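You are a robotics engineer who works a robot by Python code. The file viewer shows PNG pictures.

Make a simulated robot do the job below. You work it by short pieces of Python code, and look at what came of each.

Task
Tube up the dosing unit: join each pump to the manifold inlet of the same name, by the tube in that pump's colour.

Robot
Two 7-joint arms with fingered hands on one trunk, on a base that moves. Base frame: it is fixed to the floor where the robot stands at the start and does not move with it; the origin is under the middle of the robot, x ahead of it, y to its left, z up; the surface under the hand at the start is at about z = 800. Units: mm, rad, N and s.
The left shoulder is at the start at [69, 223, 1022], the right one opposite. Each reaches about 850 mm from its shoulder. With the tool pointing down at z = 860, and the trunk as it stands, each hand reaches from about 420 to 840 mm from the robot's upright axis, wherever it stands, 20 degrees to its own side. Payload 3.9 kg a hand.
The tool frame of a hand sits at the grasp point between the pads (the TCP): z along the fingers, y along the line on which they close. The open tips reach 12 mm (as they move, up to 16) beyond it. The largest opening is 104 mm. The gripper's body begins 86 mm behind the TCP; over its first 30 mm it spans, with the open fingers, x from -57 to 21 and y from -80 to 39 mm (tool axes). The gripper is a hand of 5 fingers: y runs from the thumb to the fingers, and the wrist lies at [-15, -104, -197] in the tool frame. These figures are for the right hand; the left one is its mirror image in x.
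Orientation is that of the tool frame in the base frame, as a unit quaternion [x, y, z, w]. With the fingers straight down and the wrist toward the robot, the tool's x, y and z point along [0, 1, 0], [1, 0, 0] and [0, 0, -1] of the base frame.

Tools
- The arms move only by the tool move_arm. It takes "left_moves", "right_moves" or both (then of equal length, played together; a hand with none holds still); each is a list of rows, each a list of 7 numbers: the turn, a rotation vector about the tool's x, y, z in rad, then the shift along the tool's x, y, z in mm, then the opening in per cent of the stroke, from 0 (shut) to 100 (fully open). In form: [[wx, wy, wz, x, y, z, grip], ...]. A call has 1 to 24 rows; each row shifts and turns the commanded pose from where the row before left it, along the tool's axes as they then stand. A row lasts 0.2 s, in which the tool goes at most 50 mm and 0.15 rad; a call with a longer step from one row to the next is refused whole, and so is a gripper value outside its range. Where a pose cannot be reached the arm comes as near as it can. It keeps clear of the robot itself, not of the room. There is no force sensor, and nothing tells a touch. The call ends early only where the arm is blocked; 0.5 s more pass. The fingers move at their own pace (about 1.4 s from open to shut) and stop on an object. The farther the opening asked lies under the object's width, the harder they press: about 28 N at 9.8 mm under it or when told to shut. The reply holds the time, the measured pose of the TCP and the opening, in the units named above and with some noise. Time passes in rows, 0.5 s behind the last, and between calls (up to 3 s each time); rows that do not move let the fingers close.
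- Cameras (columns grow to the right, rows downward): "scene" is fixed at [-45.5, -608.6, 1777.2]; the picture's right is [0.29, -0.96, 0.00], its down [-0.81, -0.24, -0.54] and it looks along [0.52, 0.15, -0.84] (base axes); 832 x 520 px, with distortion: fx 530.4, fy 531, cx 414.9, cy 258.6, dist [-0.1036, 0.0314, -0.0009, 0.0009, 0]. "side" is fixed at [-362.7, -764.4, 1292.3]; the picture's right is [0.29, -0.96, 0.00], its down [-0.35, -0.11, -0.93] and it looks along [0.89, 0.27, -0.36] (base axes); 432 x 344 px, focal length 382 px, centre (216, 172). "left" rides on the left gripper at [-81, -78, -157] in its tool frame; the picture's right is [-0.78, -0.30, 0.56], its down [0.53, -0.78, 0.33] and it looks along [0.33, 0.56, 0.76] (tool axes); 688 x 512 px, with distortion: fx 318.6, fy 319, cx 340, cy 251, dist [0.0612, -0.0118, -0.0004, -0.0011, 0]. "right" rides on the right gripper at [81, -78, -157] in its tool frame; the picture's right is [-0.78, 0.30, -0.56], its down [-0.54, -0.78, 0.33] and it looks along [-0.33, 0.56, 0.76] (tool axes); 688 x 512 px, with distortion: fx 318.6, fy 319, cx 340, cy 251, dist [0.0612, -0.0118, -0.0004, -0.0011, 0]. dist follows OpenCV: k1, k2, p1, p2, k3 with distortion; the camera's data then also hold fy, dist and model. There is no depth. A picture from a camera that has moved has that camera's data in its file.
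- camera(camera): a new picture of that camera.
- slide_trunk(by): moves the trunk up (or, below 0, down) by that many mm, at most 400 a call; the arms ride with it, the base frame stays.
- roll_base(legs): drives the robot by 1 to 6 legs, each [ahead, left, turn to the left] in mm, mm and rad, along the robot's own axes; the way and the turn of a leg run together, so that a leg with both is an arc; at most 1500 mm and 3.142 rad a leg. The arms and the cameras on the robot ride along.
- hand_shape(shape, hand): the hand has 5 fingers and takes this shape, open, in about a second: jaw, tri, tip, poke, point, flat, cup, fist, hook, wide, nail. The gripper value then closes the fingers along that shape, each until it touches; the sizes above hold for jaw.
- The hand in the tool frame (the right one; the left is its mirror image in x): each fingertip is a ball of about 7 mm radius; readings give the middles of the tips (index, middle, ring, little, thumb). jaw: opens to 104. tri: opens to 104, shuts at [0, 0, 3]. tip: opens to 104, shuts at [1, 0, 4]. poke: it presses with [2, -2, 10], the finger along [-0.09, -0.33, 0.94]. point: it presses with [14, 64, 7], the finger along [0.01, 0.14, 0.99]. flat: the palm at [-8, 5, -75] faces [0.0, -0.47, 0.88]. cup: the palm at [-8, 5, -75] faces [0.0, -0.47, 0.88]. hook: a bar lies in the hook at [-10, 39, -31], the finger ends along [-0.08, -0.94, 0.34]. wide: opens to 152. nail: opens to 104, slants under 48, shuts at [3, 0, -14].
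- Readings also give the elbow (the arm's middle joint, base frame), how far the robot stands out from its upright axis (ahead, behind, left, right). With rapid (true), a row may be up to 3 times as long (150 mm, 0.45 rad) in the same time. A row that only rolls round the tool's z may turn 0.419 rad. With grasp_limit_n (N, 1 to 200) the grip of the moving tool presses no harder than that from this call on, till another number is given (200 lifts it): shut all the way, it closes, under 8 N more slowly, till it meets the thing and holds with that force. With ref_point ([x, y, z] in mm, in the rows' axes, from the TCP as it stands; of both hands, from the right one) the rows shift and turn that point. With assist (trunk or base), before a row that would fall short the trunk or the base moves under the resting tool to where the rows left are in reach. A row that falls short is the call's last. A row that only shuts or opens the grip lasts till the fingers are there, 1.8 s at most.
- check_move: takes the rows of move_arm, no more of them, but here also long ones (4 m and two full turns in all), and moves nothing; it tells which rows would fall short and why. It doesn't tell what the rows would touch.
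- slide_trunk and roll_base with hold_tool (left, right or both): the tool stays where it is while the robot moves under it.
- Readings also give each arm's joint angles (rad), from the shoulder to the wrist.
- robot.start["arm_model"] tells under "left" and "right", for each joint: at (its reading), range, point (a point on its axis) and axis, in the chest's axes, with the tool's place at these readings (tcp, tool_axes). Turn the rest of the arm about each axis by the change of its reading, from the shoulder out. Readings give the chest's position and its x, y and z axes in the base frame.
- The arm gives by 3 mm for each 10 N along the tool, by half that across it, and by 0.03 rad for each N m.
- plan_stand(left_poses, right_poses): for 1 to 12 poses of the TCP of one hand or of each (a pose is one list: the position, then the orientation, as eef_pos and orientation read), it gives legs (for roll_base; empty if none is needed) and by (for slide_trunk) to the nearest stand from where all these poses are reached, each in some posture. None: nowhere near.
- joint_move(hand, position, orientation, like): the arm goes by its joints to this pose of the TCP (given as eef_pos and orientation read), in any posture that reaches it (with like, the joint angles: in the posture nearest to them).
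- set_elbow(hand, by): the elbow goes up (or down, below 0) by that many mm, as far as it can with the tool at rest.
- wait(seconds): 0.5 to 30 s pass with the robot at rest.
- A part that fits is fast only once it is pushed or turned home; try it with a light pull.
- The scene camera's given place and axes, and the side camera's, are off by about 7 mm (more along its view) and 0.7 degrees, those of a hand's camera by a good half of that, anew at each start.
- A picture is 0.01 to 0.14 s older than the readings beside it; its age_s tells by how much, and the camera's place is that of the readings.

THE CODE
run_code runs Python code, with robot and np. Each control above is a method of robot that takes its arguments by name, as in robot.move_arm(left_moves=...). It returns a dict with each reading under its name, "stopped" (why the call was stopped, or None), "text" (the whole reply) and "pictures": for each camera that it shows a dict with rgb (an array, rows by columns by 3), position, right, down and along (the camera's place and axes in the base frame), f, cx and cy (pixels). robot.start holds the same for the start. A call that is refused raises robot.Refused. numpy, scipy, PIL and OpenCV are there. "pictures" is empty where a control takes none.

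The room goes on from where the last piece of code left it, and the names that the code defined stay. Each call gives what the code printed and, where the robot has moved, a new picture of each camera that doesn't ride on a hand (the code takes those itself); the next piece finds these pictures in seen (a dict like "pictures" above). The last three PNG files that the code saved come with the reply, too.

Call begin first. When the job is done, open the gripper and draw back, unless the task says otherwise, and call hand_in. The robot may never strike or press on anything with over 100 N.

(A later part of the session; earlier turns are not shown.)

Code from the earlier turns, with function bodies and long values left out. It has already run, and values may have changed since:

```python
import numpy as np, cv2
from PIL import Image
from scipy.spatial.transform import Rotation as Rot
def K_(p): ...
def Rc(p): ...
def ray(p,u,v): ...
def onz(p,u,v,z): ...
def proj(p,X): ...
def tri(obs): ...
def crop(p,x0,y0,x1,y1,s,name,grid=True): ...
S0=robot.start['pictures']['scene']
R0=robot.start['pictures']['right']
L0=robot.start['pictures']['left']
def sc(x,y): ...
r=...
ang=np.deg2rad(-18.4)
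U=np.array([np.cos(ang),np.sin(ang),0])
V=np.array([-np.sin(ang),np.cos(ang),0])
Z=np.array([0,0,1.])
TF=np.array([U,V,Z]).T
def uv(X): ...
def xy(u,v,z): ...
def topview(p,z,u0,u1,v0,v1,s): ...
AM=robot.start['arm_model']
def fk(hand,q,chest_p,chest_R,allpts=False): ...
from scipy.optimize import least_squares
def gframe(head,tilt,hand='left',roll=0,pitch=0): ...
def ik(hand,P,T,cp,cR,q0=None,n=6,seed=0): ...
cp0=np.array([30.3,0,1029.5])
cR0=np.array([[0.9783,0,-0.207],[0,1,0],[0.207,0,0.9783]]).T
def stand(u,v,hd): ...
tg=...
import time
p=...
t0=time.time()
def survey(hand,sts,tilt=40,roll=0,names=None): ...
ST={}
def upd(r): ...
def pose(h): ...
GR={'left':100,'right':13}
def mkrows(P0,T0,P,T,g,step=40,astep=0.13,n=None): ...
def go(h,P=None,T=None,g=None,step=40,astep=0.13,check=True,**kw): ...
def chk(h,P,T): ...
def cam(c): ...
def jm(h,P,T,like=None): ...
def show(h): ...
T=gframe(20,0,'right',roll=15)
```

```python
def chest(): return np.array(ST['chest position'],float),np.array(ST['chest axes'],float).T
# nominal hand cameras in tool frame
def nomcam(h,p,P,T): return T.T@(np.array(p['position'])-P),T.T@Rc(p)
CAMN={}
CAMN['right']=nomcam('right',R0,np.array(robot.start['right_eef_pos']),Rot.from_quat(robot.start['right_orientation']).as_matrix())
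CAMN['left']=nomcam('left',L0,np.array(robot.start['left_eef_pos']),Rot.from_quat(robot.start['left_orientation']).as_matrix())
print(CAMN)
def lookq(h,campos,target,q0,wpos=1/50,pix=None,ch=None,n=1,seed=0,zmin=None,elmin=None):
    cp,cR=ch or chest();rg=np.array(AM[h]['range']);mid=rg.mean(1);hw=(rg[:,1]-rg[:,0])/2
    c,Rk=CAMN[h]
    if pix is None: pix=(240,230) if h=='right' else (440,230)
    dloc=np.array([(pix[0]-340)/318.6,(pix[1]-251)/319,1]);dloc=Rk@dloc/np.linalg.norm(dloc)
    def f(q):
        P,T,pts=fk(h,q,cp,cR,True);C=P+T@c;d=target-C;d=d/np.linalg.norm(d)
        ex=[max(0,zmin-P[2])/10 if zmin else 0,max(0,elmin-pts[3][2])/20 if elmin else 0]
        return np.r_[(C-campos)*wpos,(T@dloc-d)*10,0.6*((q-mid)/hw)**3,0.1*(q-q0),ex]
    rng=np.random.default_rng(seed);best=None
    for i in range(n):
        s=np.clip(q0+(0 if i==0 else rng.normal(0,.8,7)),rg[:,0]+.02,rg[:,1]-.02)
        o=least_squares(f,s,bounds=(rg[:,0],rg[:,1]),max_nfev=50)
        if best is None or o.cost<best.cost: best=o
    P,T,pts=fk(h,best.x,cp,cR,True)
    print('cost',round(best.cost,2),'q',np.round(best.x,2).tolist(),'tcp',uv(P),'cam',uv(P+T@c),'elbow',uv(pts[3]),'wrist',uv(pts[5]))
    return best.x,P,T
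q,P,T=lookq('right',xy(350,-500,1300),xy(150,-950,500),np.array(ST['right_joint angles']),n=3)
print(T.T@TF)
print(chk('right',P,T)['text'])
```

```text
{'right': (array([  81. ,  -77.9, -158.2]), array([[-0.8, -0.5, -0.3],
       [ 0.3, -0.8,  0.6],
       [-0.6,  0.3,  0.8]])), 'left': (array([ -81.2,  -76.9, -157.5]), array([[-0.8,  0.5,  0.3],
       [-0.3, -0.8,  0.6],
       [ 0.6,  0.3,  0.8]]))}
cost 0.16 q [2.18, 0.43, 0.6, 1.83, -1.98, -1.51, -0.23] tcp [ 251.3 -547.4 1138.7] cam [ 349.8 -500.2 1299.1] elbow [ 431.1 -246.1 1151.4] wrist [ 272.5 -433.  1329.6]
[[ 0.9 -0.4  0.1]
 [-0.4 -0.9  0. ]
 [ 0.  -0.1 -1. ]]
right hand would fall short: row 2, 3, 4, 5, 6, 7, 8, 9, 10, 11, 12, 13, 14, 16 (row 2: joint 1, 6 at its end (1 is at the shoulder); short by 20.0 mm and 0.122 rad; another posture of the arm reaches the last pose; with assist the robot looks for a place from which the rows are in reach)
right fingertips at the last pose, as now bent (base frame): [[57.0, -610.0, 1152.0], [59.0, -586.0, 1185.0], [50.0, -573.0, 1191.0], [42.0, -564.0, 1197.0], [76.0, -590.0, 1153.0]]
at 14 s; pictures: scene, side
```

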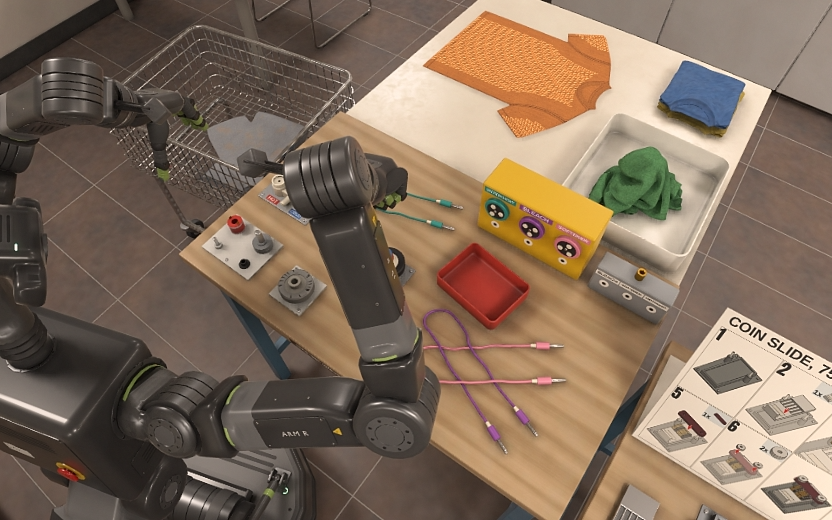

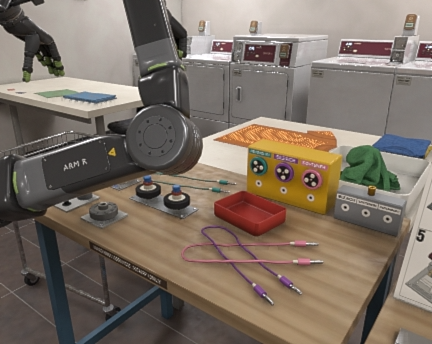

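```python
np.set_printoptions(precision=2)
q,P,T=lookq('right',xy(350,-600,1250),xy(300,-1000,500),np.array(ST['right_joint angles']),n=1,wpos=1/200,pix=(250,300))
q,P,T=lookq('right',xy(350,-600,1250),xy(300,-1000,500),np.array([1.5,1.2,-1.0,1.3,1.5,-1,0]),n=1,wpos=1/200,pix=(250,300))
print(T.T@TF)
```

```text
cost 0.1 q [1.17, 2.18, -0.59, 1.03, 1.43, -1.57, -0.07] tcp [ 330.44 -740.88 1095.39] cam [ 357.1  -611.11 1237.16] elbow [  91.43 -493.36 1138.76] wrist [ 285.98 -661.1  1299.47]
cost 0.09 q [1.06, 2.17, -0.57, 0.94, 1.51, -1.56, -0.21] tcp [ 337.19 -742.93 1096.49] cam [ 358.33 -612.03 1238.16] elbow [ 105.78 -490.   1151.25] wrist [ 296.4  -669.53 1303.72]
[[ 0.53  0.81 -0.26]
 [ 0.81 -0.57 -0.14]
 [-0.26 -0.13 -0.96]]
at 14 s; pictures: none, as the robot has not moved
```

```python
r=jm('right',P+np.array([0,0,40]),T,q);print(r['text'])
p=cam('right');Image.fromarray(p['rgb']).save('a.png');R1=p
Image.fromarray(topview(p,800,-400,1000,-1500,0,0.7)).save('b.png')
```

```text
Traceback (most recent call last):
  File "code10", line 2, in <module>
    r=jm('right',P+np.array([0,0,40]),T,q);print(r['text'])
  File "code7", line 36, in jm
    return upd(robot.joint_move(hand=h,position=[float(x) for x in P],orientation=Rot.from_matrix(T).as_quat().tolist(),**kw))
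               ~~~~~~~~~~~~~~~~^^^^^^^^^^^^^^^^^^^^^^^^^^^^^^^^^^^^^^^^^^^^^^^^^^^^^^^^^^^^^^^^^^^^^^^^^^^^^^^^^^^^^^^^^^^^^^
Refused: it found no way there; nothing moved
at 14 s; pictures: scene, side
```

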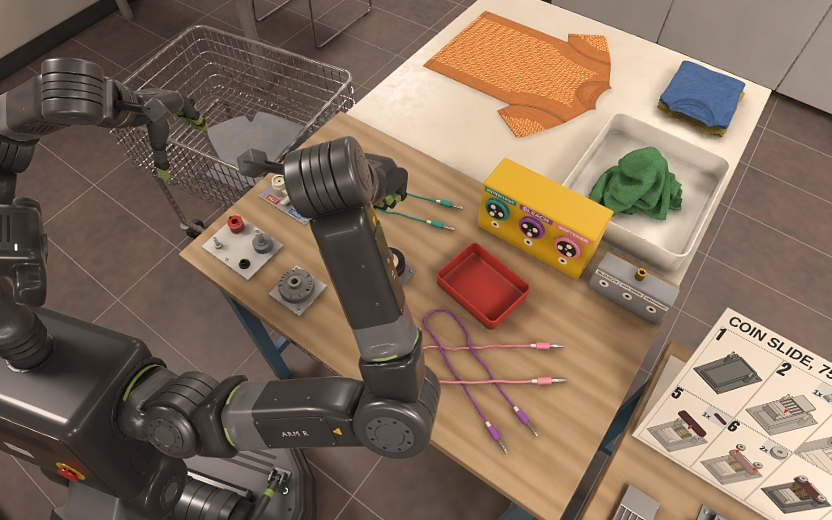

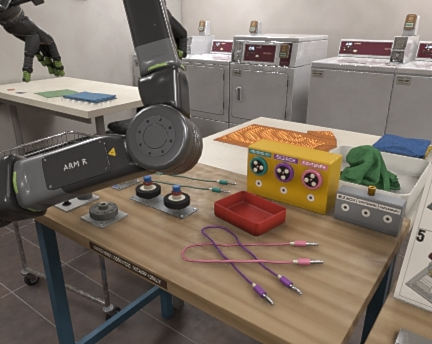

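```python
def qrows(h,q1,step=40,astep=0.12):
    cp,cR=chest();q0=np.array(ST[h+'_joint angles'],float)
    N=200;ps=[fk(h,q0+(q1-q0)*i/N,cp,cR) for i in range(N+1)]
    rows=[];last=0
    for i in range(1,N+1):
        d=np.linalg.norm(ps[i][0]-ps[last][0]);a=Rot.from_matrix(ps[last][1].T@ps[i][1]).magnitude()
        if d>step or a>astep or i==N:
            rows+=mkrows(*ps[last],*ps[i],GR[h],n=1);last=i
    return rows,np.array([uv(p[0]) for p in ps[::20]])
rows,path=qrows('right',q);print(len(rows));print(path)
print(robot.check_move(right_moves=rows)['text'])
```

```text
16
[[ 476.17 -276.59 1184.22]
 [ 503.96 -309.09 1149.71]
 [ 523.19 -349.38 1111.78]
 [ 531.7  -396.73 1073.24]
 [ 528.07 -449.79 1037.8 ]
 [ 512.09 -506.62 1009.71]
 [ 485.   -564.62  993.25]
 [ 449.51 -620.69  992.08]
 [ 409.67 -671.41 1008.7 ]
 [ 370.46 -713.25 1043.9 ]
 [ 337.19 -742.93 1096.49]]
every row is in reach
right fingertips at the last pose, as now bent (base frame): [[101.0, -823.0, 1104.0], [92.0, -815.0, 1142.0], [81.0, -822.0, 1154.0], [74.0, -827.0, 1163.0], [86.0, -801.0, 1109.0]]
at 14 s; pictures: scene, side
```

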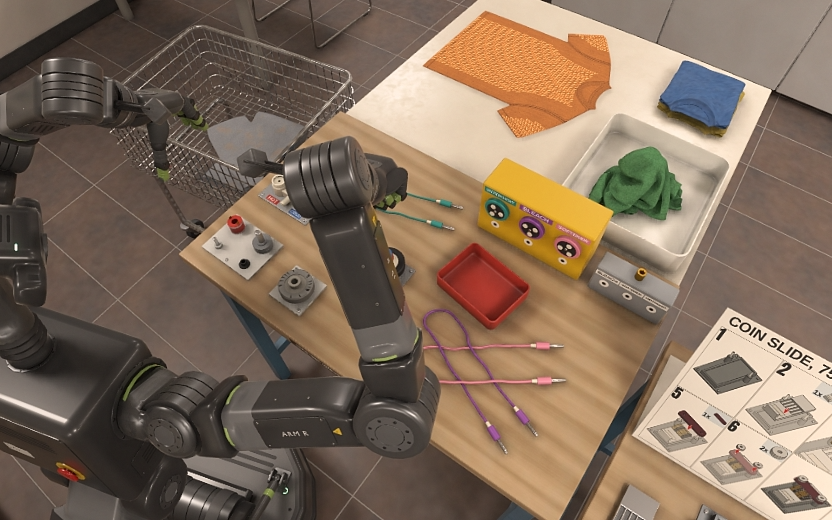

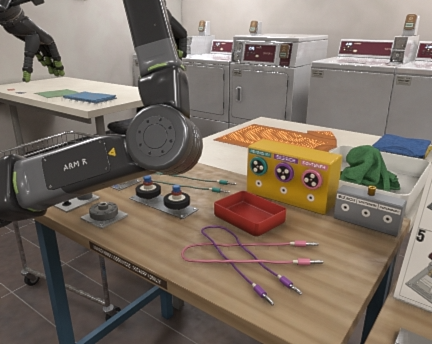

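```python
r=upd(robot.move_arm(right_moves=rows));show('right')
p=cam('right');Image.fromarray(p['rgb']).save('a.png');R1=p
Image.fromarray(topview(p,800,-400,1000,-1500,0,0.7)).save('b.png')
```

```text
right uvz [ 340.44 -743.03 1095.6 ] q [1.297, 1.78, 0.094, 0.949, 0.614, -1.953, -0.426] elbow [ 188.51 -511.55 1069.7 ] w 12.5
at 18 s; pictures: scene, side, a.png, b.png
```

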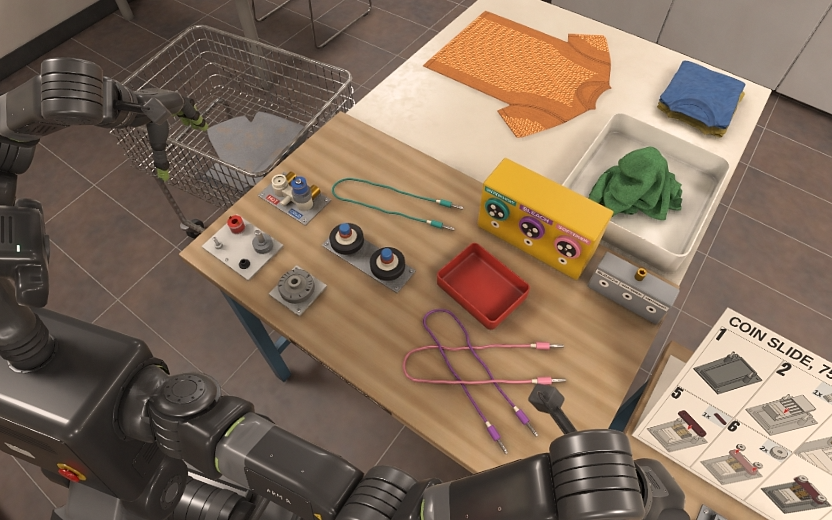

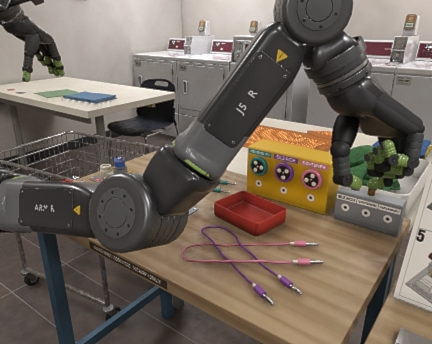

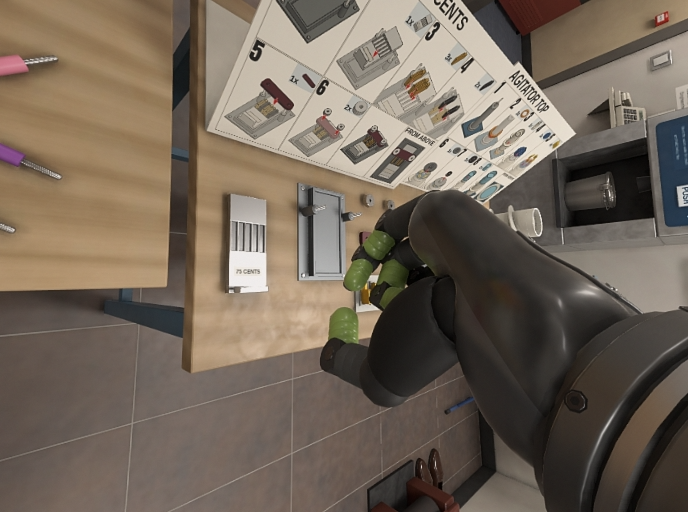

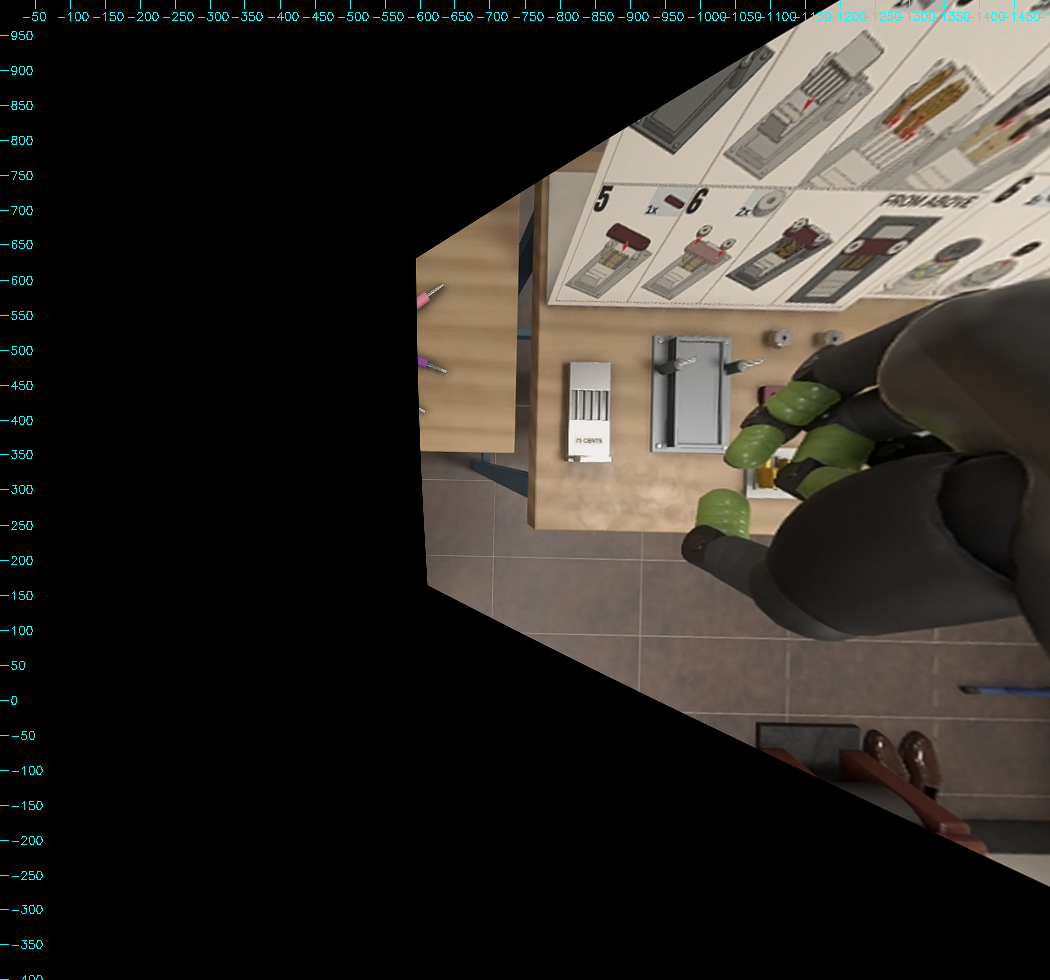

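```python
for b in (60,60):
    r=upd(robot.slide_trunk(by=b));print(ST['chest position'],ST['chest axes'],ST['trunk travel left (down, up)'],ST['stands out'])
    show('left');show('right')
```

```text
[5.6, -2.3, 1093.6] [[0.9929, 0.0004, -0.119], [0.0, 1.0, 0.0033], [0.119, -0.0033, 0.9929]] [-210.0, 181.0] [507.0, 411.0, 283.0, 867.0]
left uvz [ 431.5    63.87 1224.1 ] q [2.222, -0.005, -1.087, 1.351, 1.337, -2.007, 1.279] elbow [ 240.29  296.82 1261.2 ] w 103.6
right uvz [ 341.01 -745.05 1153.3 ] q [1.199, 1.696, 0.159, 0.972, 0.515, -1.967, -0.417] elbow [ 187.31 -513.   1127.  ] w 12.5
[-14.3, -3.5, 1157.7] [[0.9986, 0.0002, -0.0523], [0.0, 1.0, 0.0034], [0.0523, -0.0034, 0.9986]] [-270.0, 121.0] [506.0, 383.0, 282.0, 867.0]
left uvz [ 431.88   66.21 1284.9 ] q [2.105, -0.021, -1.061, 1.318, 1.257, -2.009, 1.227] elbow [ 233.46  286.96 1316.6 ] w 103.6
right uvz [ 340.63 -745.81 1213.7 ] q [1.138, 1.653, 0.161, 0.991, 0.483, -1.969, -0.396] elbow [ 182.81 -518.82 1188.5 ] w 12.5
at 21 s; pictures: scene, side
```

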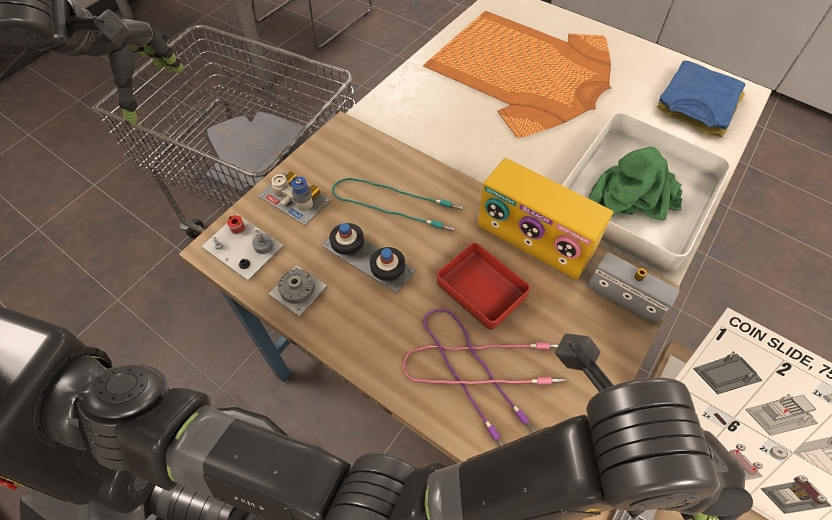

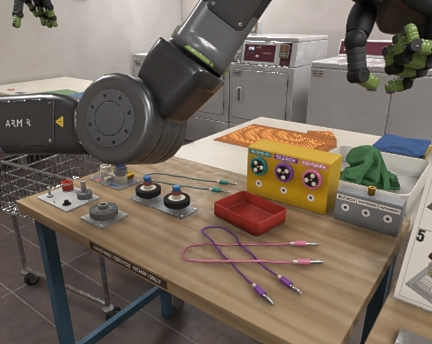

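```python
cp0=np.array([-13.2,0,1157.7]);cR0=np.array([[0.9986,0,-0.0523],[0,1,0],[0.0523,0,0.9986]]).T
def ik2(hand,P,T,cp,cR,q0,elmin=900):
    rg=np.array(AM[hand]['range']);mid=rg.mean(1);hw=(rg[:,1]-rg[:,0])/2
    def f(q):
        p,t,pts=fk(hand,q,cp,cR,True)
        return np.r_[(p-P)/10,Rot.from_matrix(t@T.T).as_rotvec()*20,0.15*((q-mid)/hw)**3,max(0,elmin-pts[3][2])/100]
    o=least_squares(f,np.clip(q0,rg[:,0]+.01,rg[:,1]-.01),bounds=(rg[:,0],rg[:,1]),max_nfev=40)
    return np.linalg.norm(o.fun[:6]),np.min(np.minimum(o.x-rg[:,0],rg[:,1]-o.x)),o.x
def survey(hand,sts,tilt=40,roll=0,names=None):
  for st in sts:
    cp,cR=stand(*st);s=''
    for n,(p,h) in tg.items():
        if names and n not in names: continue
        e,mg,q=ik2(hand,xy(*p),gframe(h,tilt,hand,roll=roll if h==0 else 0),cp,cR,np.array([1.0,.3,-.8,1.3,.5,-1,1.3]))
        s+=f' {n}:{e:.1f}/{mg:.2f}/el{uv(fk(hand,q,cp,cR,True)[2][3])[2]:.0f}'
    print(hand,st,roll,s)
survey('left',[(80,-550,-20),(80,-650,-20),(80,-750,-10),(80,-650,-35),(80,-550,-35),(120,-650,-20)])
survey('left',[(80,-550,-20),(80,-650,-20)],roll=20,names=['det','sof','m3'])
print(gframe(0,40,roll=20).T@TF)
```

```text
left (80, -550, -20) 0  g1:0.0/0.61/el980 p1:0.0/0.58/el900 v1:0.0/0.38/el939 v2:0.0/0.28/el974 det:0.0/0.42/el899 sof:0.0/0.34/el934 m3:3.3/0.06/el1074
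left (80, -650, -20) 0  g1:1.9/0.09/el1050 p1:0.0/0.47/el922 v1:0.0/0.35/el1028 v2:0.0/0.28/el1098 det:0.0/0.52/el900 sof:0.0/0.42/el904 m3:0.0/0.24/el1009
left (80, -750, -10) 0  g1:7.4/0.09/el1056 p1:0.0/0.58/el909 v1:0.0/0.51/el1033 v2:0.0/0.48/el968 det:0.0/0.73/el923 sof:0.0/0.51/el915 m3:0.0/0.29/el986
left (80, -650, -35) 0  g1:0.6/0.10/el1048 p1:0.0/0.31/el975 v1:0.0/0.18/el1075 v2:0.0/0.02/el1135 det:0.0/0.43/el900 sof:0.0/0.21/el899 m3:0.0/0.32/el930
left (80, -550, -35) 0  g1:0.0/0.86/el957 p1:0.0/0.39/el918 v1:0.0/0.23/el986 v2:0.0/0.14/el1061 det:0.0/0.27/el899 sof:0.0/0.21/el898 m3:0.0/0.26/el1022
left (120, -650, -20) 0  g1:0.0/0.31/el1017 p1:0.0/0.35/el935 v1:0.0/0.24/el1040 v2:0.0/0.18/el1106 det:0.0/0.40/el900 sof:0.0/0.22/el899 m3:0.0/0.22/el960
left (80, -550, -20) 20  det:0.0/0.44/el899 sof:0.0/0.30/el953 m3:6.0/0.00/el1059
left (80, -650, -20) 20  det:0.0/0.51/el899 sof:0.0/0.40/el906 m3:1.6/0.08/el1050
[[-0.77  0.22 -0.6 ]
 [ 0.    0.94  0.34]
 [ 0.64  0.26 -0.72]]
at 21 s; pictures: none, as the robot has not moved
```

```python
print('leg1',uv(onz(S0,283,380,0)))
print('legR',uv(onz(R1,106,312,0)),uv(onz(R1,106,303,0)),uv(onz(R1,125,295,0)))
crop(R1,60,240,260,400,5,'a.png')
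crop(S0,140,400,400,520,4,'b.png')
for a in [(300,450),(312,480),(316,510),(250,455)]: print(uv(onz(S0,*a,150)),onz(S0,*a,150))
print('stool',uv(onz(R1,370,490,0)),uv(onz(R1,415,462,0)),uv(onz(R1,447,411,0)))
survey('left',[(60,-600,-30),(80,-600,-28),(40,-600,-30)])
```

```text
leg1 [402.69 151.57   0.  ]
legR [ 273.08 -790.64    0.  ] [ 300.44 -789.77    0.  ] [ 321.6  -836.64    0.  ]
[ 246.05 -101.63  150.  ] [ 201.39 -174.1   150.  ]
[ 200.73 -187.35  150.  ] [ 131.34 -241.13  150.  ]
[ 143.8  -250.22  150.  ] [  57.47 -282.81  150.  ]
[145.24  11.25 150.  ] [141.36 -35.17 150.  ]
stool [ -762.23 -1956.16     0.  ] [ -788.14 -2372.73     0.  ] [ -614.42 -2792.52     0.  ]
left (60, -600, -30) 0  g1:0.1/0.13/el1043 p1:0.0/0.45/el914 v1:0.0/0.31/el1028 v2:0.0/0.23/el1088 det:0.0/0.43/el899 sof:0.0/0.44/el901 m3:0.0/0.28/el1023
left (80, -600, -28) 0  g1:0.0/0.49/el994 p1:0.0/0.41/el923 v1:0.0/0.27/el1015 v2:0.0/0.20/el1088 det:0.0/0.38/el899 sof:0.0/0.30/el899 m3:0.0/0.25/el1006
left (40, -600, -30) 0  g1:1.2/0.09/el1049 p1:0.0/0.51/el903 v1:0.0/0.37/el1029 v2:0.0/0.29/el1100 det:0.0/0.51/el899 sof:0.0/0.45/el913 m3:0.5/0.10/el1070
at 21 s; pictures: a.png, b.png
```

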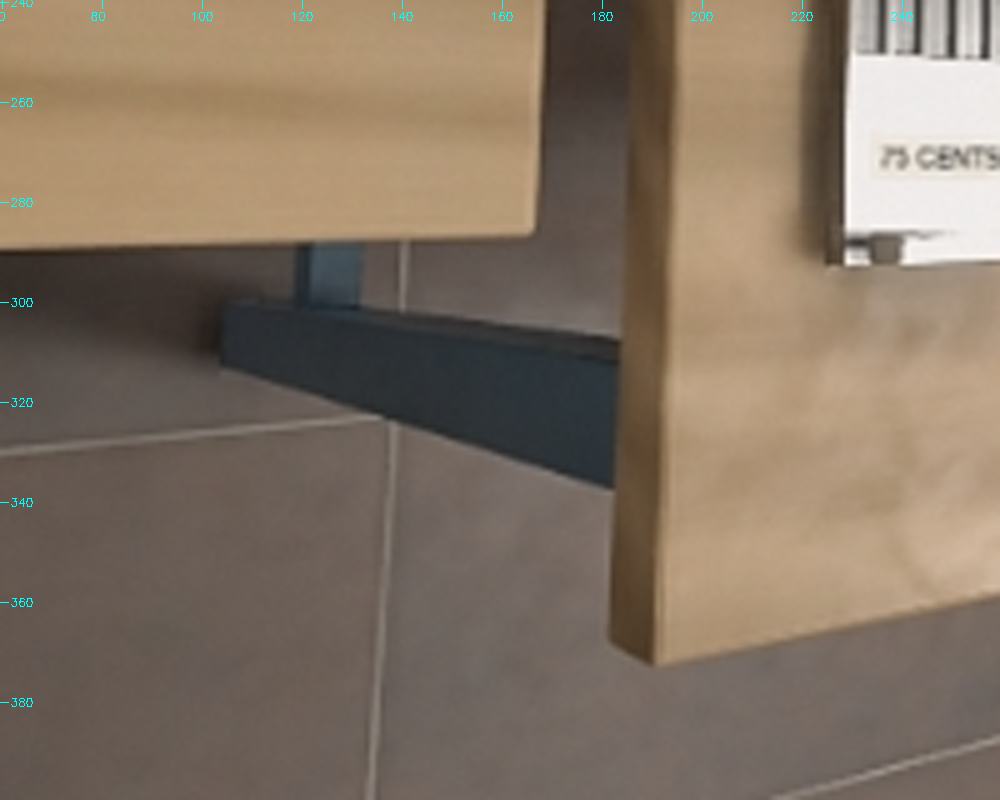

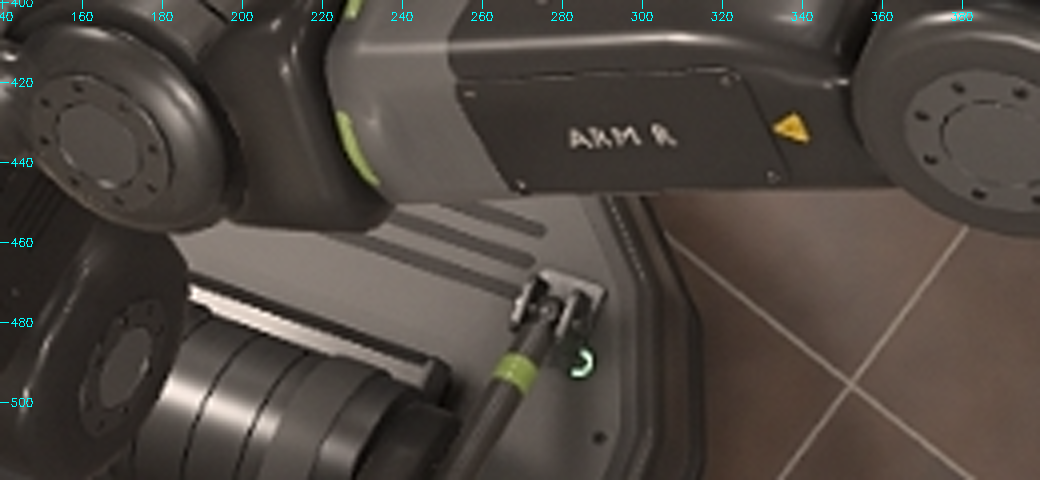

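```python
sts=[(100,-500,-30),(100,-500,-45),(70,-540,-45),(70,-540,-35),(30,-580,-40),(100,-500,-55)]
print([round(np.hypot(s[0]-273,s[1]+790)) for s in sts])
survey('left',sts)
cpH,cRH=cp0,cR0
cp0=np.array([6.7,0,1093.6]);cR0=np.array([[0.9929,0,-0.119],[0,1,0],[0.119,0,0.9929]]).T
survey('left',sts)
```

```text
[338, 338, 322, 322, 321, 338]
left (100, -500, -30) 0  g1:0.0/1.10/el942 p1:0.0/0.48/el900 v1:0.0/0.28/el935 v2:0.0/0.17/el958 det:0.0/0.19/el899 sof:0.0/0.31/el910 m3:2.3/0.09/el1073
left (100, -500, -45) 0  g1:0.0/0.94/el916 p1:0.0/0.30/el914 v1:0.0/0.13/el992 v2:0.0/0.05/el1043 det:0.0/0.13/el899 sof:0.0/0.01/el898 m3:0.0/0.26/el990
left (70, -540, -45) 0  g1:0.0/0.90/el944 p1:0.0/0.32/el957 v1:0.0/0.18/el1005 v2:0.0/0.10/el1142 det:0.0/0.26/el899 sof:0.0/0.11/el899 m3:0.0/0.32/el976
left (70, -540, -35) 0  g1:0.0/0.83/el959 p1:0.0/0.43/el900 v1:0.0/0.26/el975 v2:0.0/0.17/el1047 det:0.0/0.29/el899 sof:0.0/0.39/el900 m3:0.4/0.10/el1069
left (30, -580, -40) 0  g1:0.3/0.10/el1047 p1:0.0/0.44/el936 v1:0.0/0.31/el1029 v2:0.0/0.24/el1043 det:0.0/0.44/el899 sof:0.0/0.45/el899 m3:0.0/0.35/el1014
left (100, -500, -55) 0  g1:0.0/0.85/el910 p1:0.0/0.21/el963 v1:0.0/0.07/el1108 v2:0.0/0.00/el1127 det:0.0/0.14/el899 sof:0.0/0.00/el881 m3:0.0/0.29/el949
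left (100, -500, -30) 0  g1:0.0/1.07/el906 p1:0.0/0.29/el900 v1:0.0/0.07/el900 v2:0.9/0.00/el900 det:0.1/0.00/el864 sof:0.0/0.00/el859 m3:0.1/0.07/el1034
left (100, -500, -45) 0  g1:0.0/0.75/el900 p1:0.0/0.11/el900 v1:1.8/0.00/el990 v2:3.5/0.00/el1112 det:0.2/0.00/el838 sof:0.1/0.00/el822 m3:0.0/0.21/el913
left (70, -540, -45) 0  g1:0.0/0.87/el900 p1:0.0/0.13/el900 v1:0.5/0.00/el900 v2:1.9/0.00/el1146 det:0.0/0.08/el900 sof:0.1/0.00/el836 m3:0.0/0.26/el905
left (70, -540, -35) 0  g1:0.0/0.98/el914 p1:0.0/0.24/el900 v1:0.0/0.06/el980 v2:0.7/0.00/el1081 det:0.0/0.08/el900 sof:0.0/0.00/el862 m3:0.0/0.23/el947
left (30, -580, -40) 0  g1:0.0/0.59/el953 p1:0.0/0.26/el900 v1:0.0/0.12/el900 v2:0.0/0.05/el1136 det:0.0/0.23/el900 sof:0.0/0.03/el899 m3:0.0/0.30/el926
left (100, -500, -55) 0  g1:0.0/0.57/el900 p1:0.0/0.00/el902 v1:3.2/0.00/el988 v2:4.3/0.00/el1103 det:0.0/0.00/el946 sof:0.1/0.00/el806 m3:0.0/0.17/el899
at 21 s; pictures: none, as the robot has not moved
```

```python
cp0,cR0=cpH,cRH
ch=stand(50,-560,-38)
q,P,T=lookq('right',xy(480,-780,1020),xy(600,-550,920),np.array([0.6,0.4,-.3,1.6,.5,-.5,0]),n=4,ch=ch,zmin=950,elmin=900)
q,P,T=lookq('right',xy(330,-850,1100),xy(600,-550,920),np.array([0.6,0.4,-.3,1.6,.5,-.5,0]),n=4,ch=ch,zmin=950,elmin=900)
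qp=np.array([0.3,0.5,-0.2,1.9,0.6,-0.6,-0.3])
P,T,pts=fk('right',qp,*chest(),True);print(uv(P),uv(pts));print(T)
P,T,pts=fk('right',qp,*ch,True);print(uv(P),uv(pts))
```

```text
cost 0.09 q [0.84, 0.1, -1.05, 1.63, 1.31, -0.95, 2.28] tcp [ 491.81 -602.76  949.77] cam [ 480.53 -782.76 1021.36] elbow [ 112.96 -908.33  932.16] wrist [ 373.59 -779.83 1018.07]
cost 0.02 q [0.73, 0.41, -0.75, 1.78, 1.46, -0.89, 0.52] tcp [ 433.32 -760.22  962.35] cam [ 329.9  -849.82 1099.93] elbow [  20.7  -967.75  927.53] wrist [ 302.34 -927.58 1031.85]
[613.81 -16.46 916.06] [[  71.78 -139.15 1155.97]
 [  93.71 -205.1  1155.98]
 [ 128.64 -243.03 1072.29]
 [ 227.71 -322.12  880.21]
 [ 308.43 -271.07  905.37]
 [ 453.79 -153.51  990.98]
 [ 495.72 -119.15  981.65]]
[[-0.39  0.59  0.7 ]
 [ 0.88  0.47  0.09]
 [-0.28  0.65 -0.7 ]]
[  378.47 -1078.94   916.77] [[  -23.16  -694.72  1156.49]
 [  -65.96  -749.47  1156.73]
 [  -78.4   -799.79  1073.2 ]
 [  -89.85  -926.59   881.49]
 [   -2.6   -965.51   906.57]
 [  175.93 -1021.29   991.95]
 [  227.73 -1037.22   982.56]]
at 21 s; pictures: none, as the robot has not moved
```

```python
qp=np.array([0.85,0.6,-0.4,1.9,1.2,-1.0,0.2])
P,T,pts=fk('right',qp,*chest(),True);print(P,pts[3],pts[5])
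P,T,pts=fk('right',qp,*ch,True);print(uv(P),uv(pts[3]),uv(pts[5]))
rows,path=qrows('right',qp);print(len(rows));print(path)
c=robot.check_move(right_moves=rows);print(c['text'])
if 'every row is in reach' in c['text'] and path[:,2].min()>1000:
    r=upd(robot.move_arm(right_moves=rows));show('right');print(ST['stands out'])
```

```text
[ 536.95  -92.73 1086.45] [ 233.79 -402.64  977.37] [ 421.24 -264.32 1171.12]
[ 418.89 -961.77 1086.75] [  -11.02 -1019.62   978.72] [  222.26 -1025.52  1172.01]
25
[[ 338.18 -742.83 1216.03]
 [ 423.42 -712.26 1206.09]
 [ 504.59 -663.15 1191.02]
 [ 576.68 -595.85 1171.39]
 [ 634.71 -512.12 1148.63]
 [ 674.25 -415.19 1124.91]
 [ 692.02 -309.63 1102.93]
 [ 686.28 -201.01 1085.62]
 [ 657.15  -95.54 1075.77]
 [ 606.7     0.54 1075.6 ]
 [ 538.77   81.49 1086.45]]
Traceback (most recent call last):
  File "code18", line 6, in <module>
    c=robot.check_move(right_moves=rows);print(c['text'])
Refused: the rows must be a list of 1 to 24 entries
at 21 s; pictures: none, as the robot has not moved
```

```python
qp=np.array([0.8,0.7,-0.05,1.8,0.9,-1.1,0.0])
P,T,pts=fk('right',qp,*chest(),True);print(P,pts[3],pts[5],P+T@CAMN['right'][0])
P,T,pts=fk('right',qp,*ch,True);print(uv(P),uv(pts[3]),uv(pts[5]))
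rows,path=qrows('right',qp,step=44);print(len(rows));print(path)
c=robot.check_move(right_moves=rows);print(c['text'])
if 'every row is in reach' in c['text'] and path[:,2].min()>1000:
    r=upd(robot.move_arm(right_moves=rows));show('right');print(ST['stands out'])
```

```text
[ 603.54 -319.13 1125.42] [ 209.66 -434.38  985.39] [ 409.3  -391.5  1209.26] [ 425.81 -286.63 1196.19]
[  332.07 -1181.07  1126.49] [  -49.56 -1029.76   986.86] [  134.63 -1118.28  1210.58]
18
[[ 338.18 -742.83 1216.03]
 [ 410.45 -720.14 1210.2 ]
 [ 480.02 -684.99 1201.15]
 [ 544.21 -637.65 1189.26]
 [ 600.39 -579.02 1175.34]
 [ 646.16 -510.65 1160.52]
 [ 679.58 -434.65 1146.23]
 [ 699.27 -353.7  1134.06]
 [ 704.59 -270.8  1125.6 ]
 [ 695.67 -189.23 1122.34]
 [ 673.42 -112.31 1125.42]]
every row is in reach
right fingertips at the last pose, as now bent (base frame): [[606.0, -318.0, 1140.0], [575.0, -340.0, 1155.0], [572.0, -357.0, 1159.0], [571.0, -369.0, 1163.0], [584.0, -325.0, 1124.0]]
right uvz [ 675.04 -115.74 1121.4 ] q [-0.787, 1.948, 0.833, 1.806, 0.771, -0.25, 1.063] elbow [ 291.95 -454.06 1231.8 ] w 12.5
[626.0, 384.0, 283.0, 599.0]
at 26 s; pictures: scene, side
```

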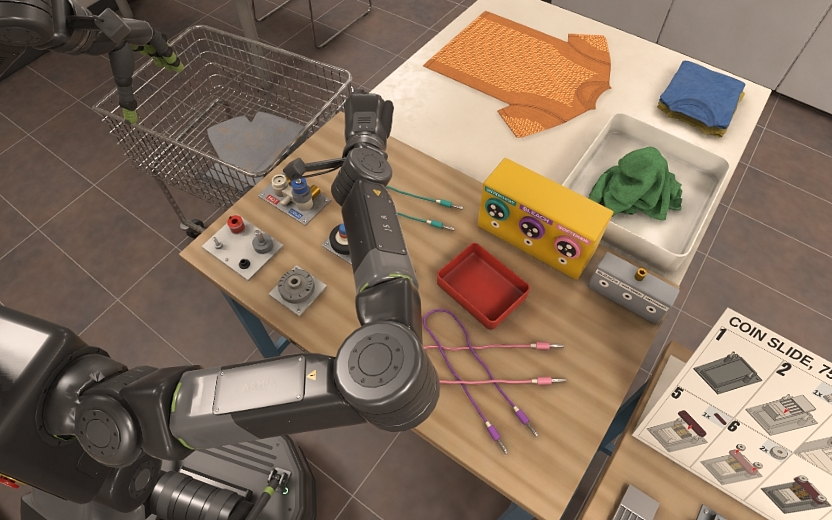

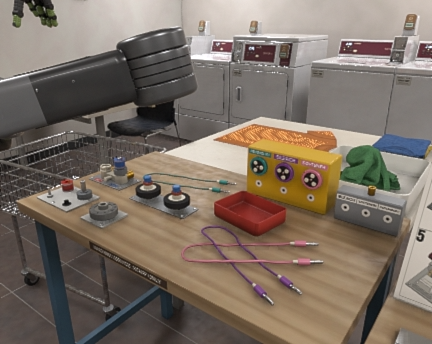

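```python
o,d=ray(S0,726,308);t=(-785-o@V)/(d@V);print('sign top',uv(o+t*d))
def basepose():
    x,y,h=ST['robot x, y, heading'];p=uv([x,y,0]);return p[0],p[1],np.rad2deg(h-ang)
def drive(u,v,hd,turn_first=True,**kw):
    x,y,h=ST['robot x, y, heading'];h1=ang+np.deg2rad(hd);d=xy(u,v,0)[:2]-np.array([x,y])
    hh=h1 if turn_first else h
    mv=[float(d[0]*np.cos(hh)+d[1]*np.sin(hh)),float(-d[0]*np.sin(hh)+d[1]*np.cos(hh)),0]
    tn=[0,0,float(h1-h)]
    legs=[tn,mv] if turn_first else [mv,tn]
    legs=[l for l in legs if abs(l[2])>0.01 or np.hypot(l[0],l[1])>3]
    r=upd(robot.roll_base(legs=legs,**kw));print('base',np.round(basepose(),1));return r
r=drive(20,-500,-38);print(r['text'])
p=cam('left');Image.fromarray(p['rgb']).save('a.png');L1=p
```

```text
sign top [ 747.68 -785.   1037.89]
base [  22.6 -501.   -38.2]
time_s: 31.9
left_eef_pos: [35.8, -882.7, 1284.3]
left_orientation: [0.958, 0.287, 0.0, 0.0]
left_grip_width: 103.6
left_shape: jaw
left_fingertips: [[-6.5, 57.5, 2.4], [11.1, 58.3, 3.9], [28.3, 60.0, 0.2], [42.9, 56.9, -18.7], [-0.4, -59.0, 2.8]]
left_joint angles: [2.117, -0.03, -1.059, 1.3, 1.258, -2.011, 1.22]
left_elbow: [193.2, -631.2, 1316.5]
right_eef_pos: [-77.5, -1161.6, 1120.8]
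right_orientation: [0.852, 0.395, 0.143, 0.311]
right_grip_width: 12.5
right_shape: nail
right_fingertips: [[3.6, 14.1, -13.1], [-9.5, -4.1, -47.0], [-25.3, -6.7, -54.6], [-36.2, -8.4, -60.3], [3.0, -14.1, -15.8]]
right_joint angles: [-0.787, 1.948, 0.833, 1.806, 0.771, -0.248, 1.063]
right_elbow: [-499.9, -881.0, 1230.5]
trunk travel left (down, up): [-270.0, 122.0]
robot x, y, heading: [-136.7, -482.5, -0.987]
stands out: [627.0, 384.0, 282.0, 600.0]
chest position: [-149.4, -471.8, 1153.1]
chest axes: [[0.5489, -0.834, -0.0564], [0.8354, 0.5496, 0.0028], [0.0287, -0.0487, 0.9984]]
at 32 s; pictures: scene, side, a.png
```

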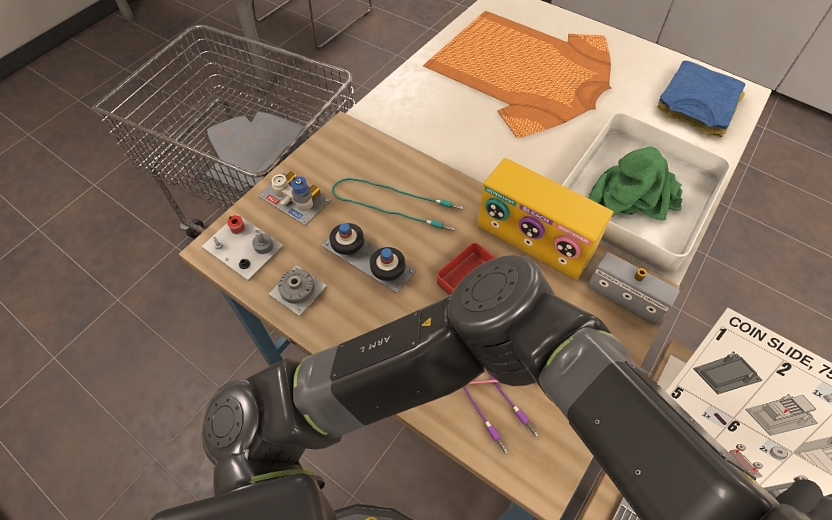

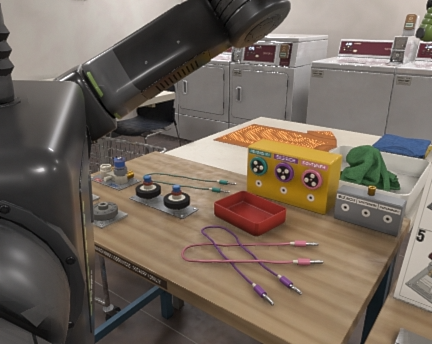

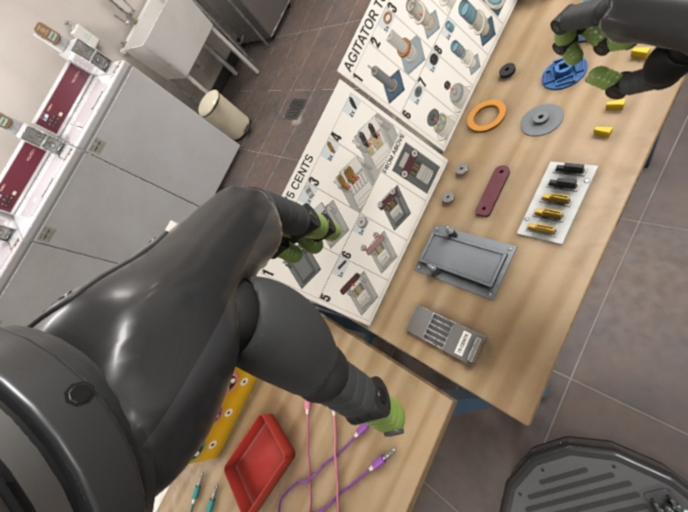

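```python
r=drive(50,-555,-38)
r=upd(robot.hand_shape(shape='tip',hand='left'))
GR['left']=35
P=xy(640,-520,980);T=gframe(-20,45)
e,mg,q=ik2('left',P,T,*chest(),np.array([1.0,.3,-.8,1.3,.5,-1,1.3]),elmin=950);print(e,mg,q)
rows,path=qrows('left',q,step=44,astep=.14);print(len(rows));print(path)
c=robot.check_move(left_moves=rows[:24]);print(c['text'])
```

```text
base [  46.8 -553.6  -38.4]
0.04209706939775809 2.0872192862952943e-14 [ 0.44  0.22 -0.04  2.23 -0.72 -2.01  1.65]
16
[[ 340.27 -876.33 1284.23]
 [ 368.81 -890.54 1259.79]
 [ 400.53 -898.84 1236.49]
 [ 436.85 -898.99 1212.62]
 [ 477.86 -888.47 1186.17]
 [ 521.93 -864.75 1155.42]
 [ 565.64 -825.71 1119.8 ]
 [ 604.21 -770.2  1080.48]
 [ 632.4  -698.66 1040.69]
 [ 645.49 -613.68 1005.34]
 [ 640.37 -520.09  980.18]]
left hand would fall short: row 15, 16 (row 15: joint 6, 7 at its end (1 is at the shoulder); short by 22.0 mm and 0.07 rad; another posture of the arm reaches the last pose; with assist the robot looks for a place from which the rows are in reach)
left fingertips at the last pose, as now bent (base frame): [[481.0, -654.0, 982.0], [412.0, -677.0, 1007.0], [397.0, -670.0, 1001.0], [386.0, -663.0, 996.0], [407.0, -744.0, 981.0]]
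at 34 s; pictures: scene, side
```

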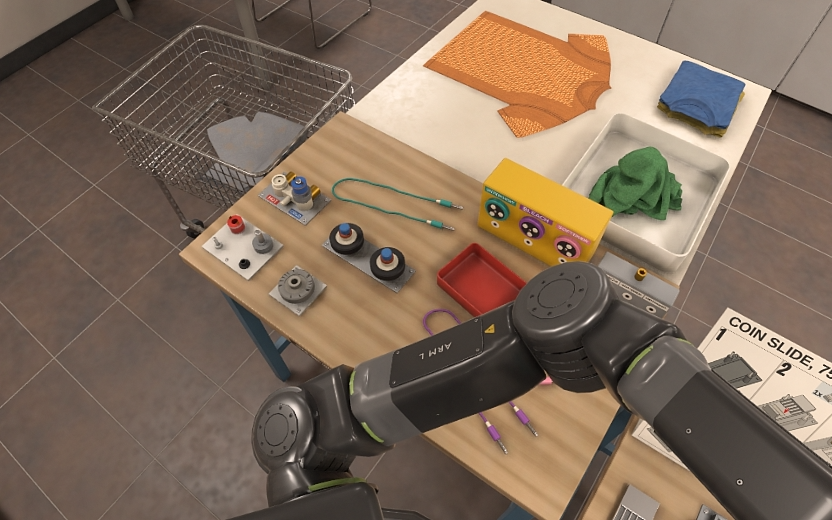

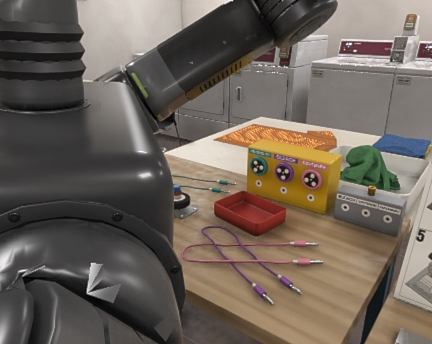

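```python
P=xy(680,-520,960);T=gframe(-45,50)
e,mg,q=ik2('left',P,T,*chest(),np.array([1.0,.3,-.8,1.3,.5,-1,1.3]),elmin=950);print(e,mg,q)
rows,path=qrows('left',q,step=44,astep=.14);print(len(rows));print(path)
c=robot.check_move(left_moves=rows[:24]);print(c['text'])
if 'every row is in reach' in c['text']:
    r=upd(robot.move_arm(left_moves=rows));show('left')
    p=cam('left');Image.fromarray(p['rgb']).save('a.png')
```

```text
0.001155389188937603 0.26289349734116296 [ 0.17  0.9  -0.06  2.25  0.1  -1.58  2.13]
16
[[ 340.27 -876.33 1284.23]
 [ 385.97 -884.94 1249.9 ]
 [ 434.66 -884.93 1210.91]
 [ 485.19 -873.96 1167.11]
 [ 535.21 -850.02 1119.53]
 [ 581.57 -812.17 1070.83]
 [ 621.08 -761.26 1025.17]
 [ 651.26 -700.41  987.6 ]
 [ 670.9  -635.07  962.75]
 [ 680.13 -572.4   953.51]
 [ 680.01 -520.    960.  ]]
every row is in reach
left fingertips at the last pose, as now bent (base frame): [[534.0, -686.0, 962.0], [460.0, -677.0, 984.0], [449.0, -665.0, 976.0], [443.0, -654.0, 970.0], [429.0, -737.0, 961.0]]
left uvz [ 678.75 -521.3   962.5 ] q [0.853, 1.386, -1.016, 2.255, 0.3, -1.475, 2.702] elbow [ 452.7  -182.64 1103.9 ] w 36.6
at 39 s; pictures: scene, side, a.png
```

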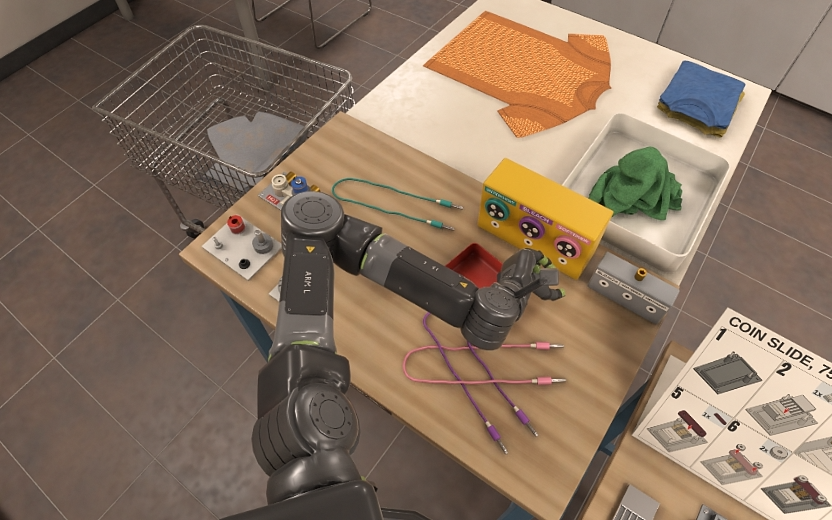

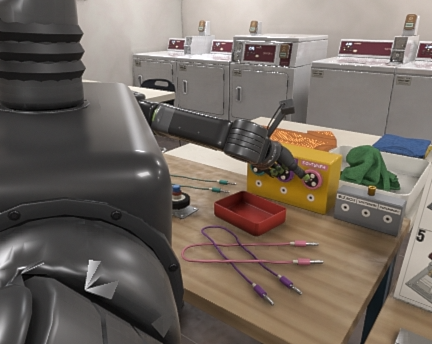

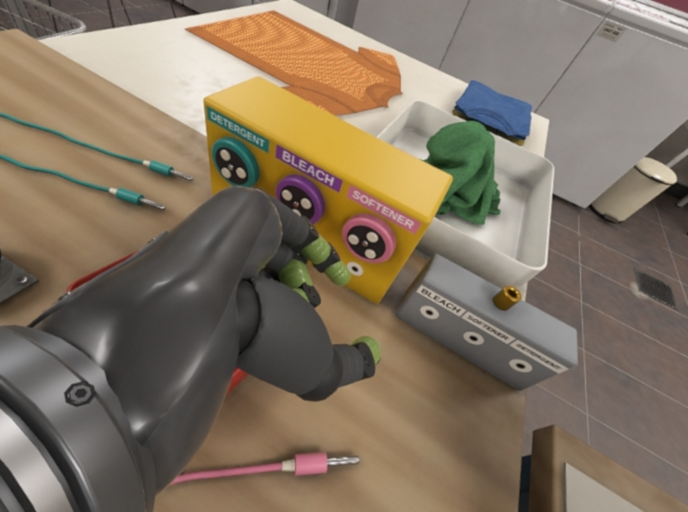

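```python
def mcam(c,n=4):
    ps=[cam(c) for i in range(n)];p=dict(ps[0])
    p['rgb']=np.mean([q['rgb'].astype(float) for q in ps],0).round().astype(np.uint8)
    for k in ('position','right','down','along'): p[k]=np.mean([q[k] for q in ps],0)
    p['sd']=np.std([q['position'] for q in ps],0);p['c']=c
    return p
p=mcam('left',5);print(p['sd']);VL=[p]
rs=[robot.wait(seconds=0.5) for i in range(5)]
print([r['left_eef_pos'] for r in rs]);print([r['left_orientation'] for r in rs]);upd(rs[-1])
print(cam('left')['position'],p['position'])
views=[((700,-480,900),-10,45),((720,-380,900),-10,40),((690,-290,920),-30,45),((700,-420,900),10,45),((700,-560,890),-5,45),((720,-650,880),-10,40),((690,-600,890),-40,50)]
for pp,h,t in views:
    e,mg,q=ik2('left',xy(*pp),gframe(h,t),*chest(),np.array([1.0,.3,-.8,1.3,.5,-1,1.3]));print(pp,round(e,2),round(mg,2),q)
```

```text
[0. 0. 0.]
[[479.5, -708.9, 962.5], [479.5, -708.8, 962.5], [479.5, -708.8, 962.5], [479.5, -708.9, 962.5], [479.5, -708.9, 962.5]]
[[0.477, 0.772, -0.219, 0.36], [0.477, 0.772, -0.219, 0.36], [0.477, 0.772, -0.219, 0.36], [0.477, 0.772, -0.219, 0.36], [0.477, 0.772, -0.219, 0.36]]
[ 379.5 -684.4 1125.2] [ 379.5 -684.5 1125.3]
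(700, -480, 900) 0.0 0.02 [ 0.38  0.6  -0.23  1.95 -0.35 -1.99  2.27]
(720, -380, 900) 0.0 0.15 [ 0.2   0.66  0.13  1.97 -0.23 -1.86  2.06]
(690, -290, 920) 0.0 0.34 [-0.29  0.6   0.74  2.17  0.18 -1.38  1.7 ]
(700, -420, 900) 0.02 0.0 [ 0.41  0.34  0.05  1.84 -0.76 -2.01  2.12]
(700, -560, 890) 0.01 0.0 [ 0.55  0.31 -0.3   1.71 -0.63 -2.01  2.25]
(720, -650, 880) 0.0 0.29 [ 0.7  -0.11  0.01  1.39 -1.01 -1.71  2.03]
(690, -600, 890) 0.0 0.41 [ 0.37  0.62 -0.38  2.   -0.24 -1.59  2.21]
at 41 s; pictures: scene, side
```

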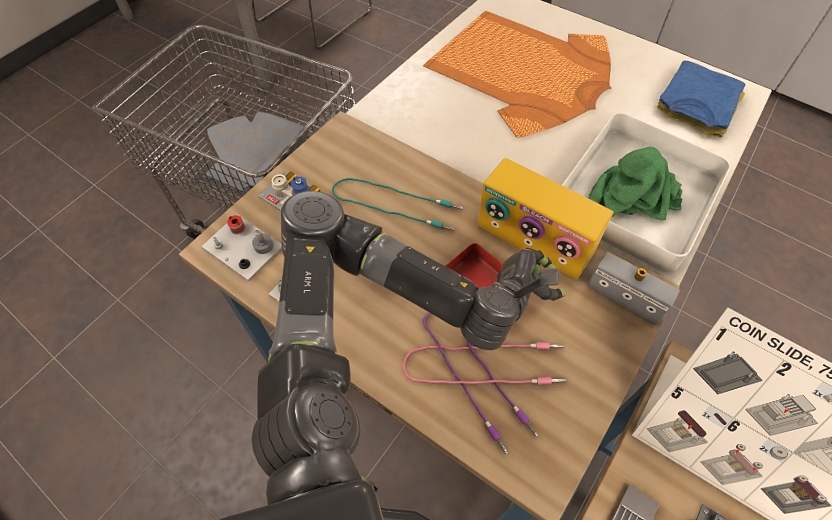

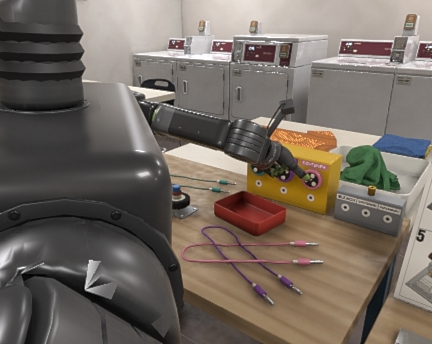

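```python
def safe_go(h,P,T,**kw):
    c=chk(h,P,T)
    if 'every row is in reach' not in c['text']:
        print('NOT REACHABLE',uv(P),c['text'][:260]);return False
    go(h,P,T,**kw);return True
def snap(c='left',n=3,w=0.6):
    if w: upd(robot.wait(seconds=w))
    p=mcam(c,n);p['P'],p['T']=pose(c) if c in('left','right') else (None,None);p['q']=ST.get(c+'_joint angles');return p
def sheet(ps,name,cols=2,s=1):
    ims=[cv2.resize(p['rgb'] if isinstance(p,dict) else p,None,fx=s,fy=s,interpolation=cv2.INTER_CUBIC) for p in ps]
    while len(ims)%cols: ims.append(np.zeros_like(ims[0]))
    Image.fromarray(np.vstack([np.hstack(ims[i:i+cols]) for i in range(0,len(ims),cols)])).save(name)
VL[0]['P'],VL[0]['T']=pose('left')
views=[((710,-470,900),-20,45),((720,-380,905),-15,40),((690,-290,920),-30,45),((720,-300,900),-5,40)]
for pp,h,t in views:
    if safe_go('left',xy(*pp),gframe(h,t)):
        VL.append(snap());show('left')
sheet(VL[1:],'a.png')
```

```text
left uvz [ 710.15 -469.02  899.5 ] q [0.85, 1.211, -1.068, 2.018, 0.319, -1.772, 2.873] elbow [ 470.48 -219.94 1069.2 ] w 36.6
go: off by 4.3 mm 0.3 deg
time_s: 44.2
left_eef_pos: [565.3, -589.6, 908.4]
left_orientation: [0.271, 0.899, -0.099, 0.33]
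left_grip_width: 36.6
left_shape: tip
left_fingertips: [[0.4, 25.1, 5.4], [9.3, -3.9, -46.7], [25.1, -6.9, -55.7], [36.5, -7.4, -62.4], [-0.6, -25.7, 3.1]]
left_joint angles: [0.792, 1.426, -1.014, 2.007, 0.478, -1.656, 2.843]
left_elbow: [367.6, -306.7, 1114.5]
right_eef_pos: [-67.2, -1221.1, 1120.4]

left uvz [ 722.63 -381.08  908.5 ] q [0.792, 1.426, -1.014, 2.007, 0.478, -1.658, 2.843] elbow [ 443.88 -173.25 1111.6 ] w 36.6
left uvz [ 689.99 -290.24  918.  ] q [0.78, 1.915, -1.337, 2.168, 0.278, -1.023, 3.018] elbow [ 355.53 -111.37 1221.  ] w 36.6
left uvz [ 720.44 -298.45  899.1 ] q [0.84, 1.569, -1.154, 1.967, 0.567, -1.59, 2.965] elbow [ 424.1  -149.58 1143.6 ] w 36.6
at 49 s; pictures: scene, side, a.png
```

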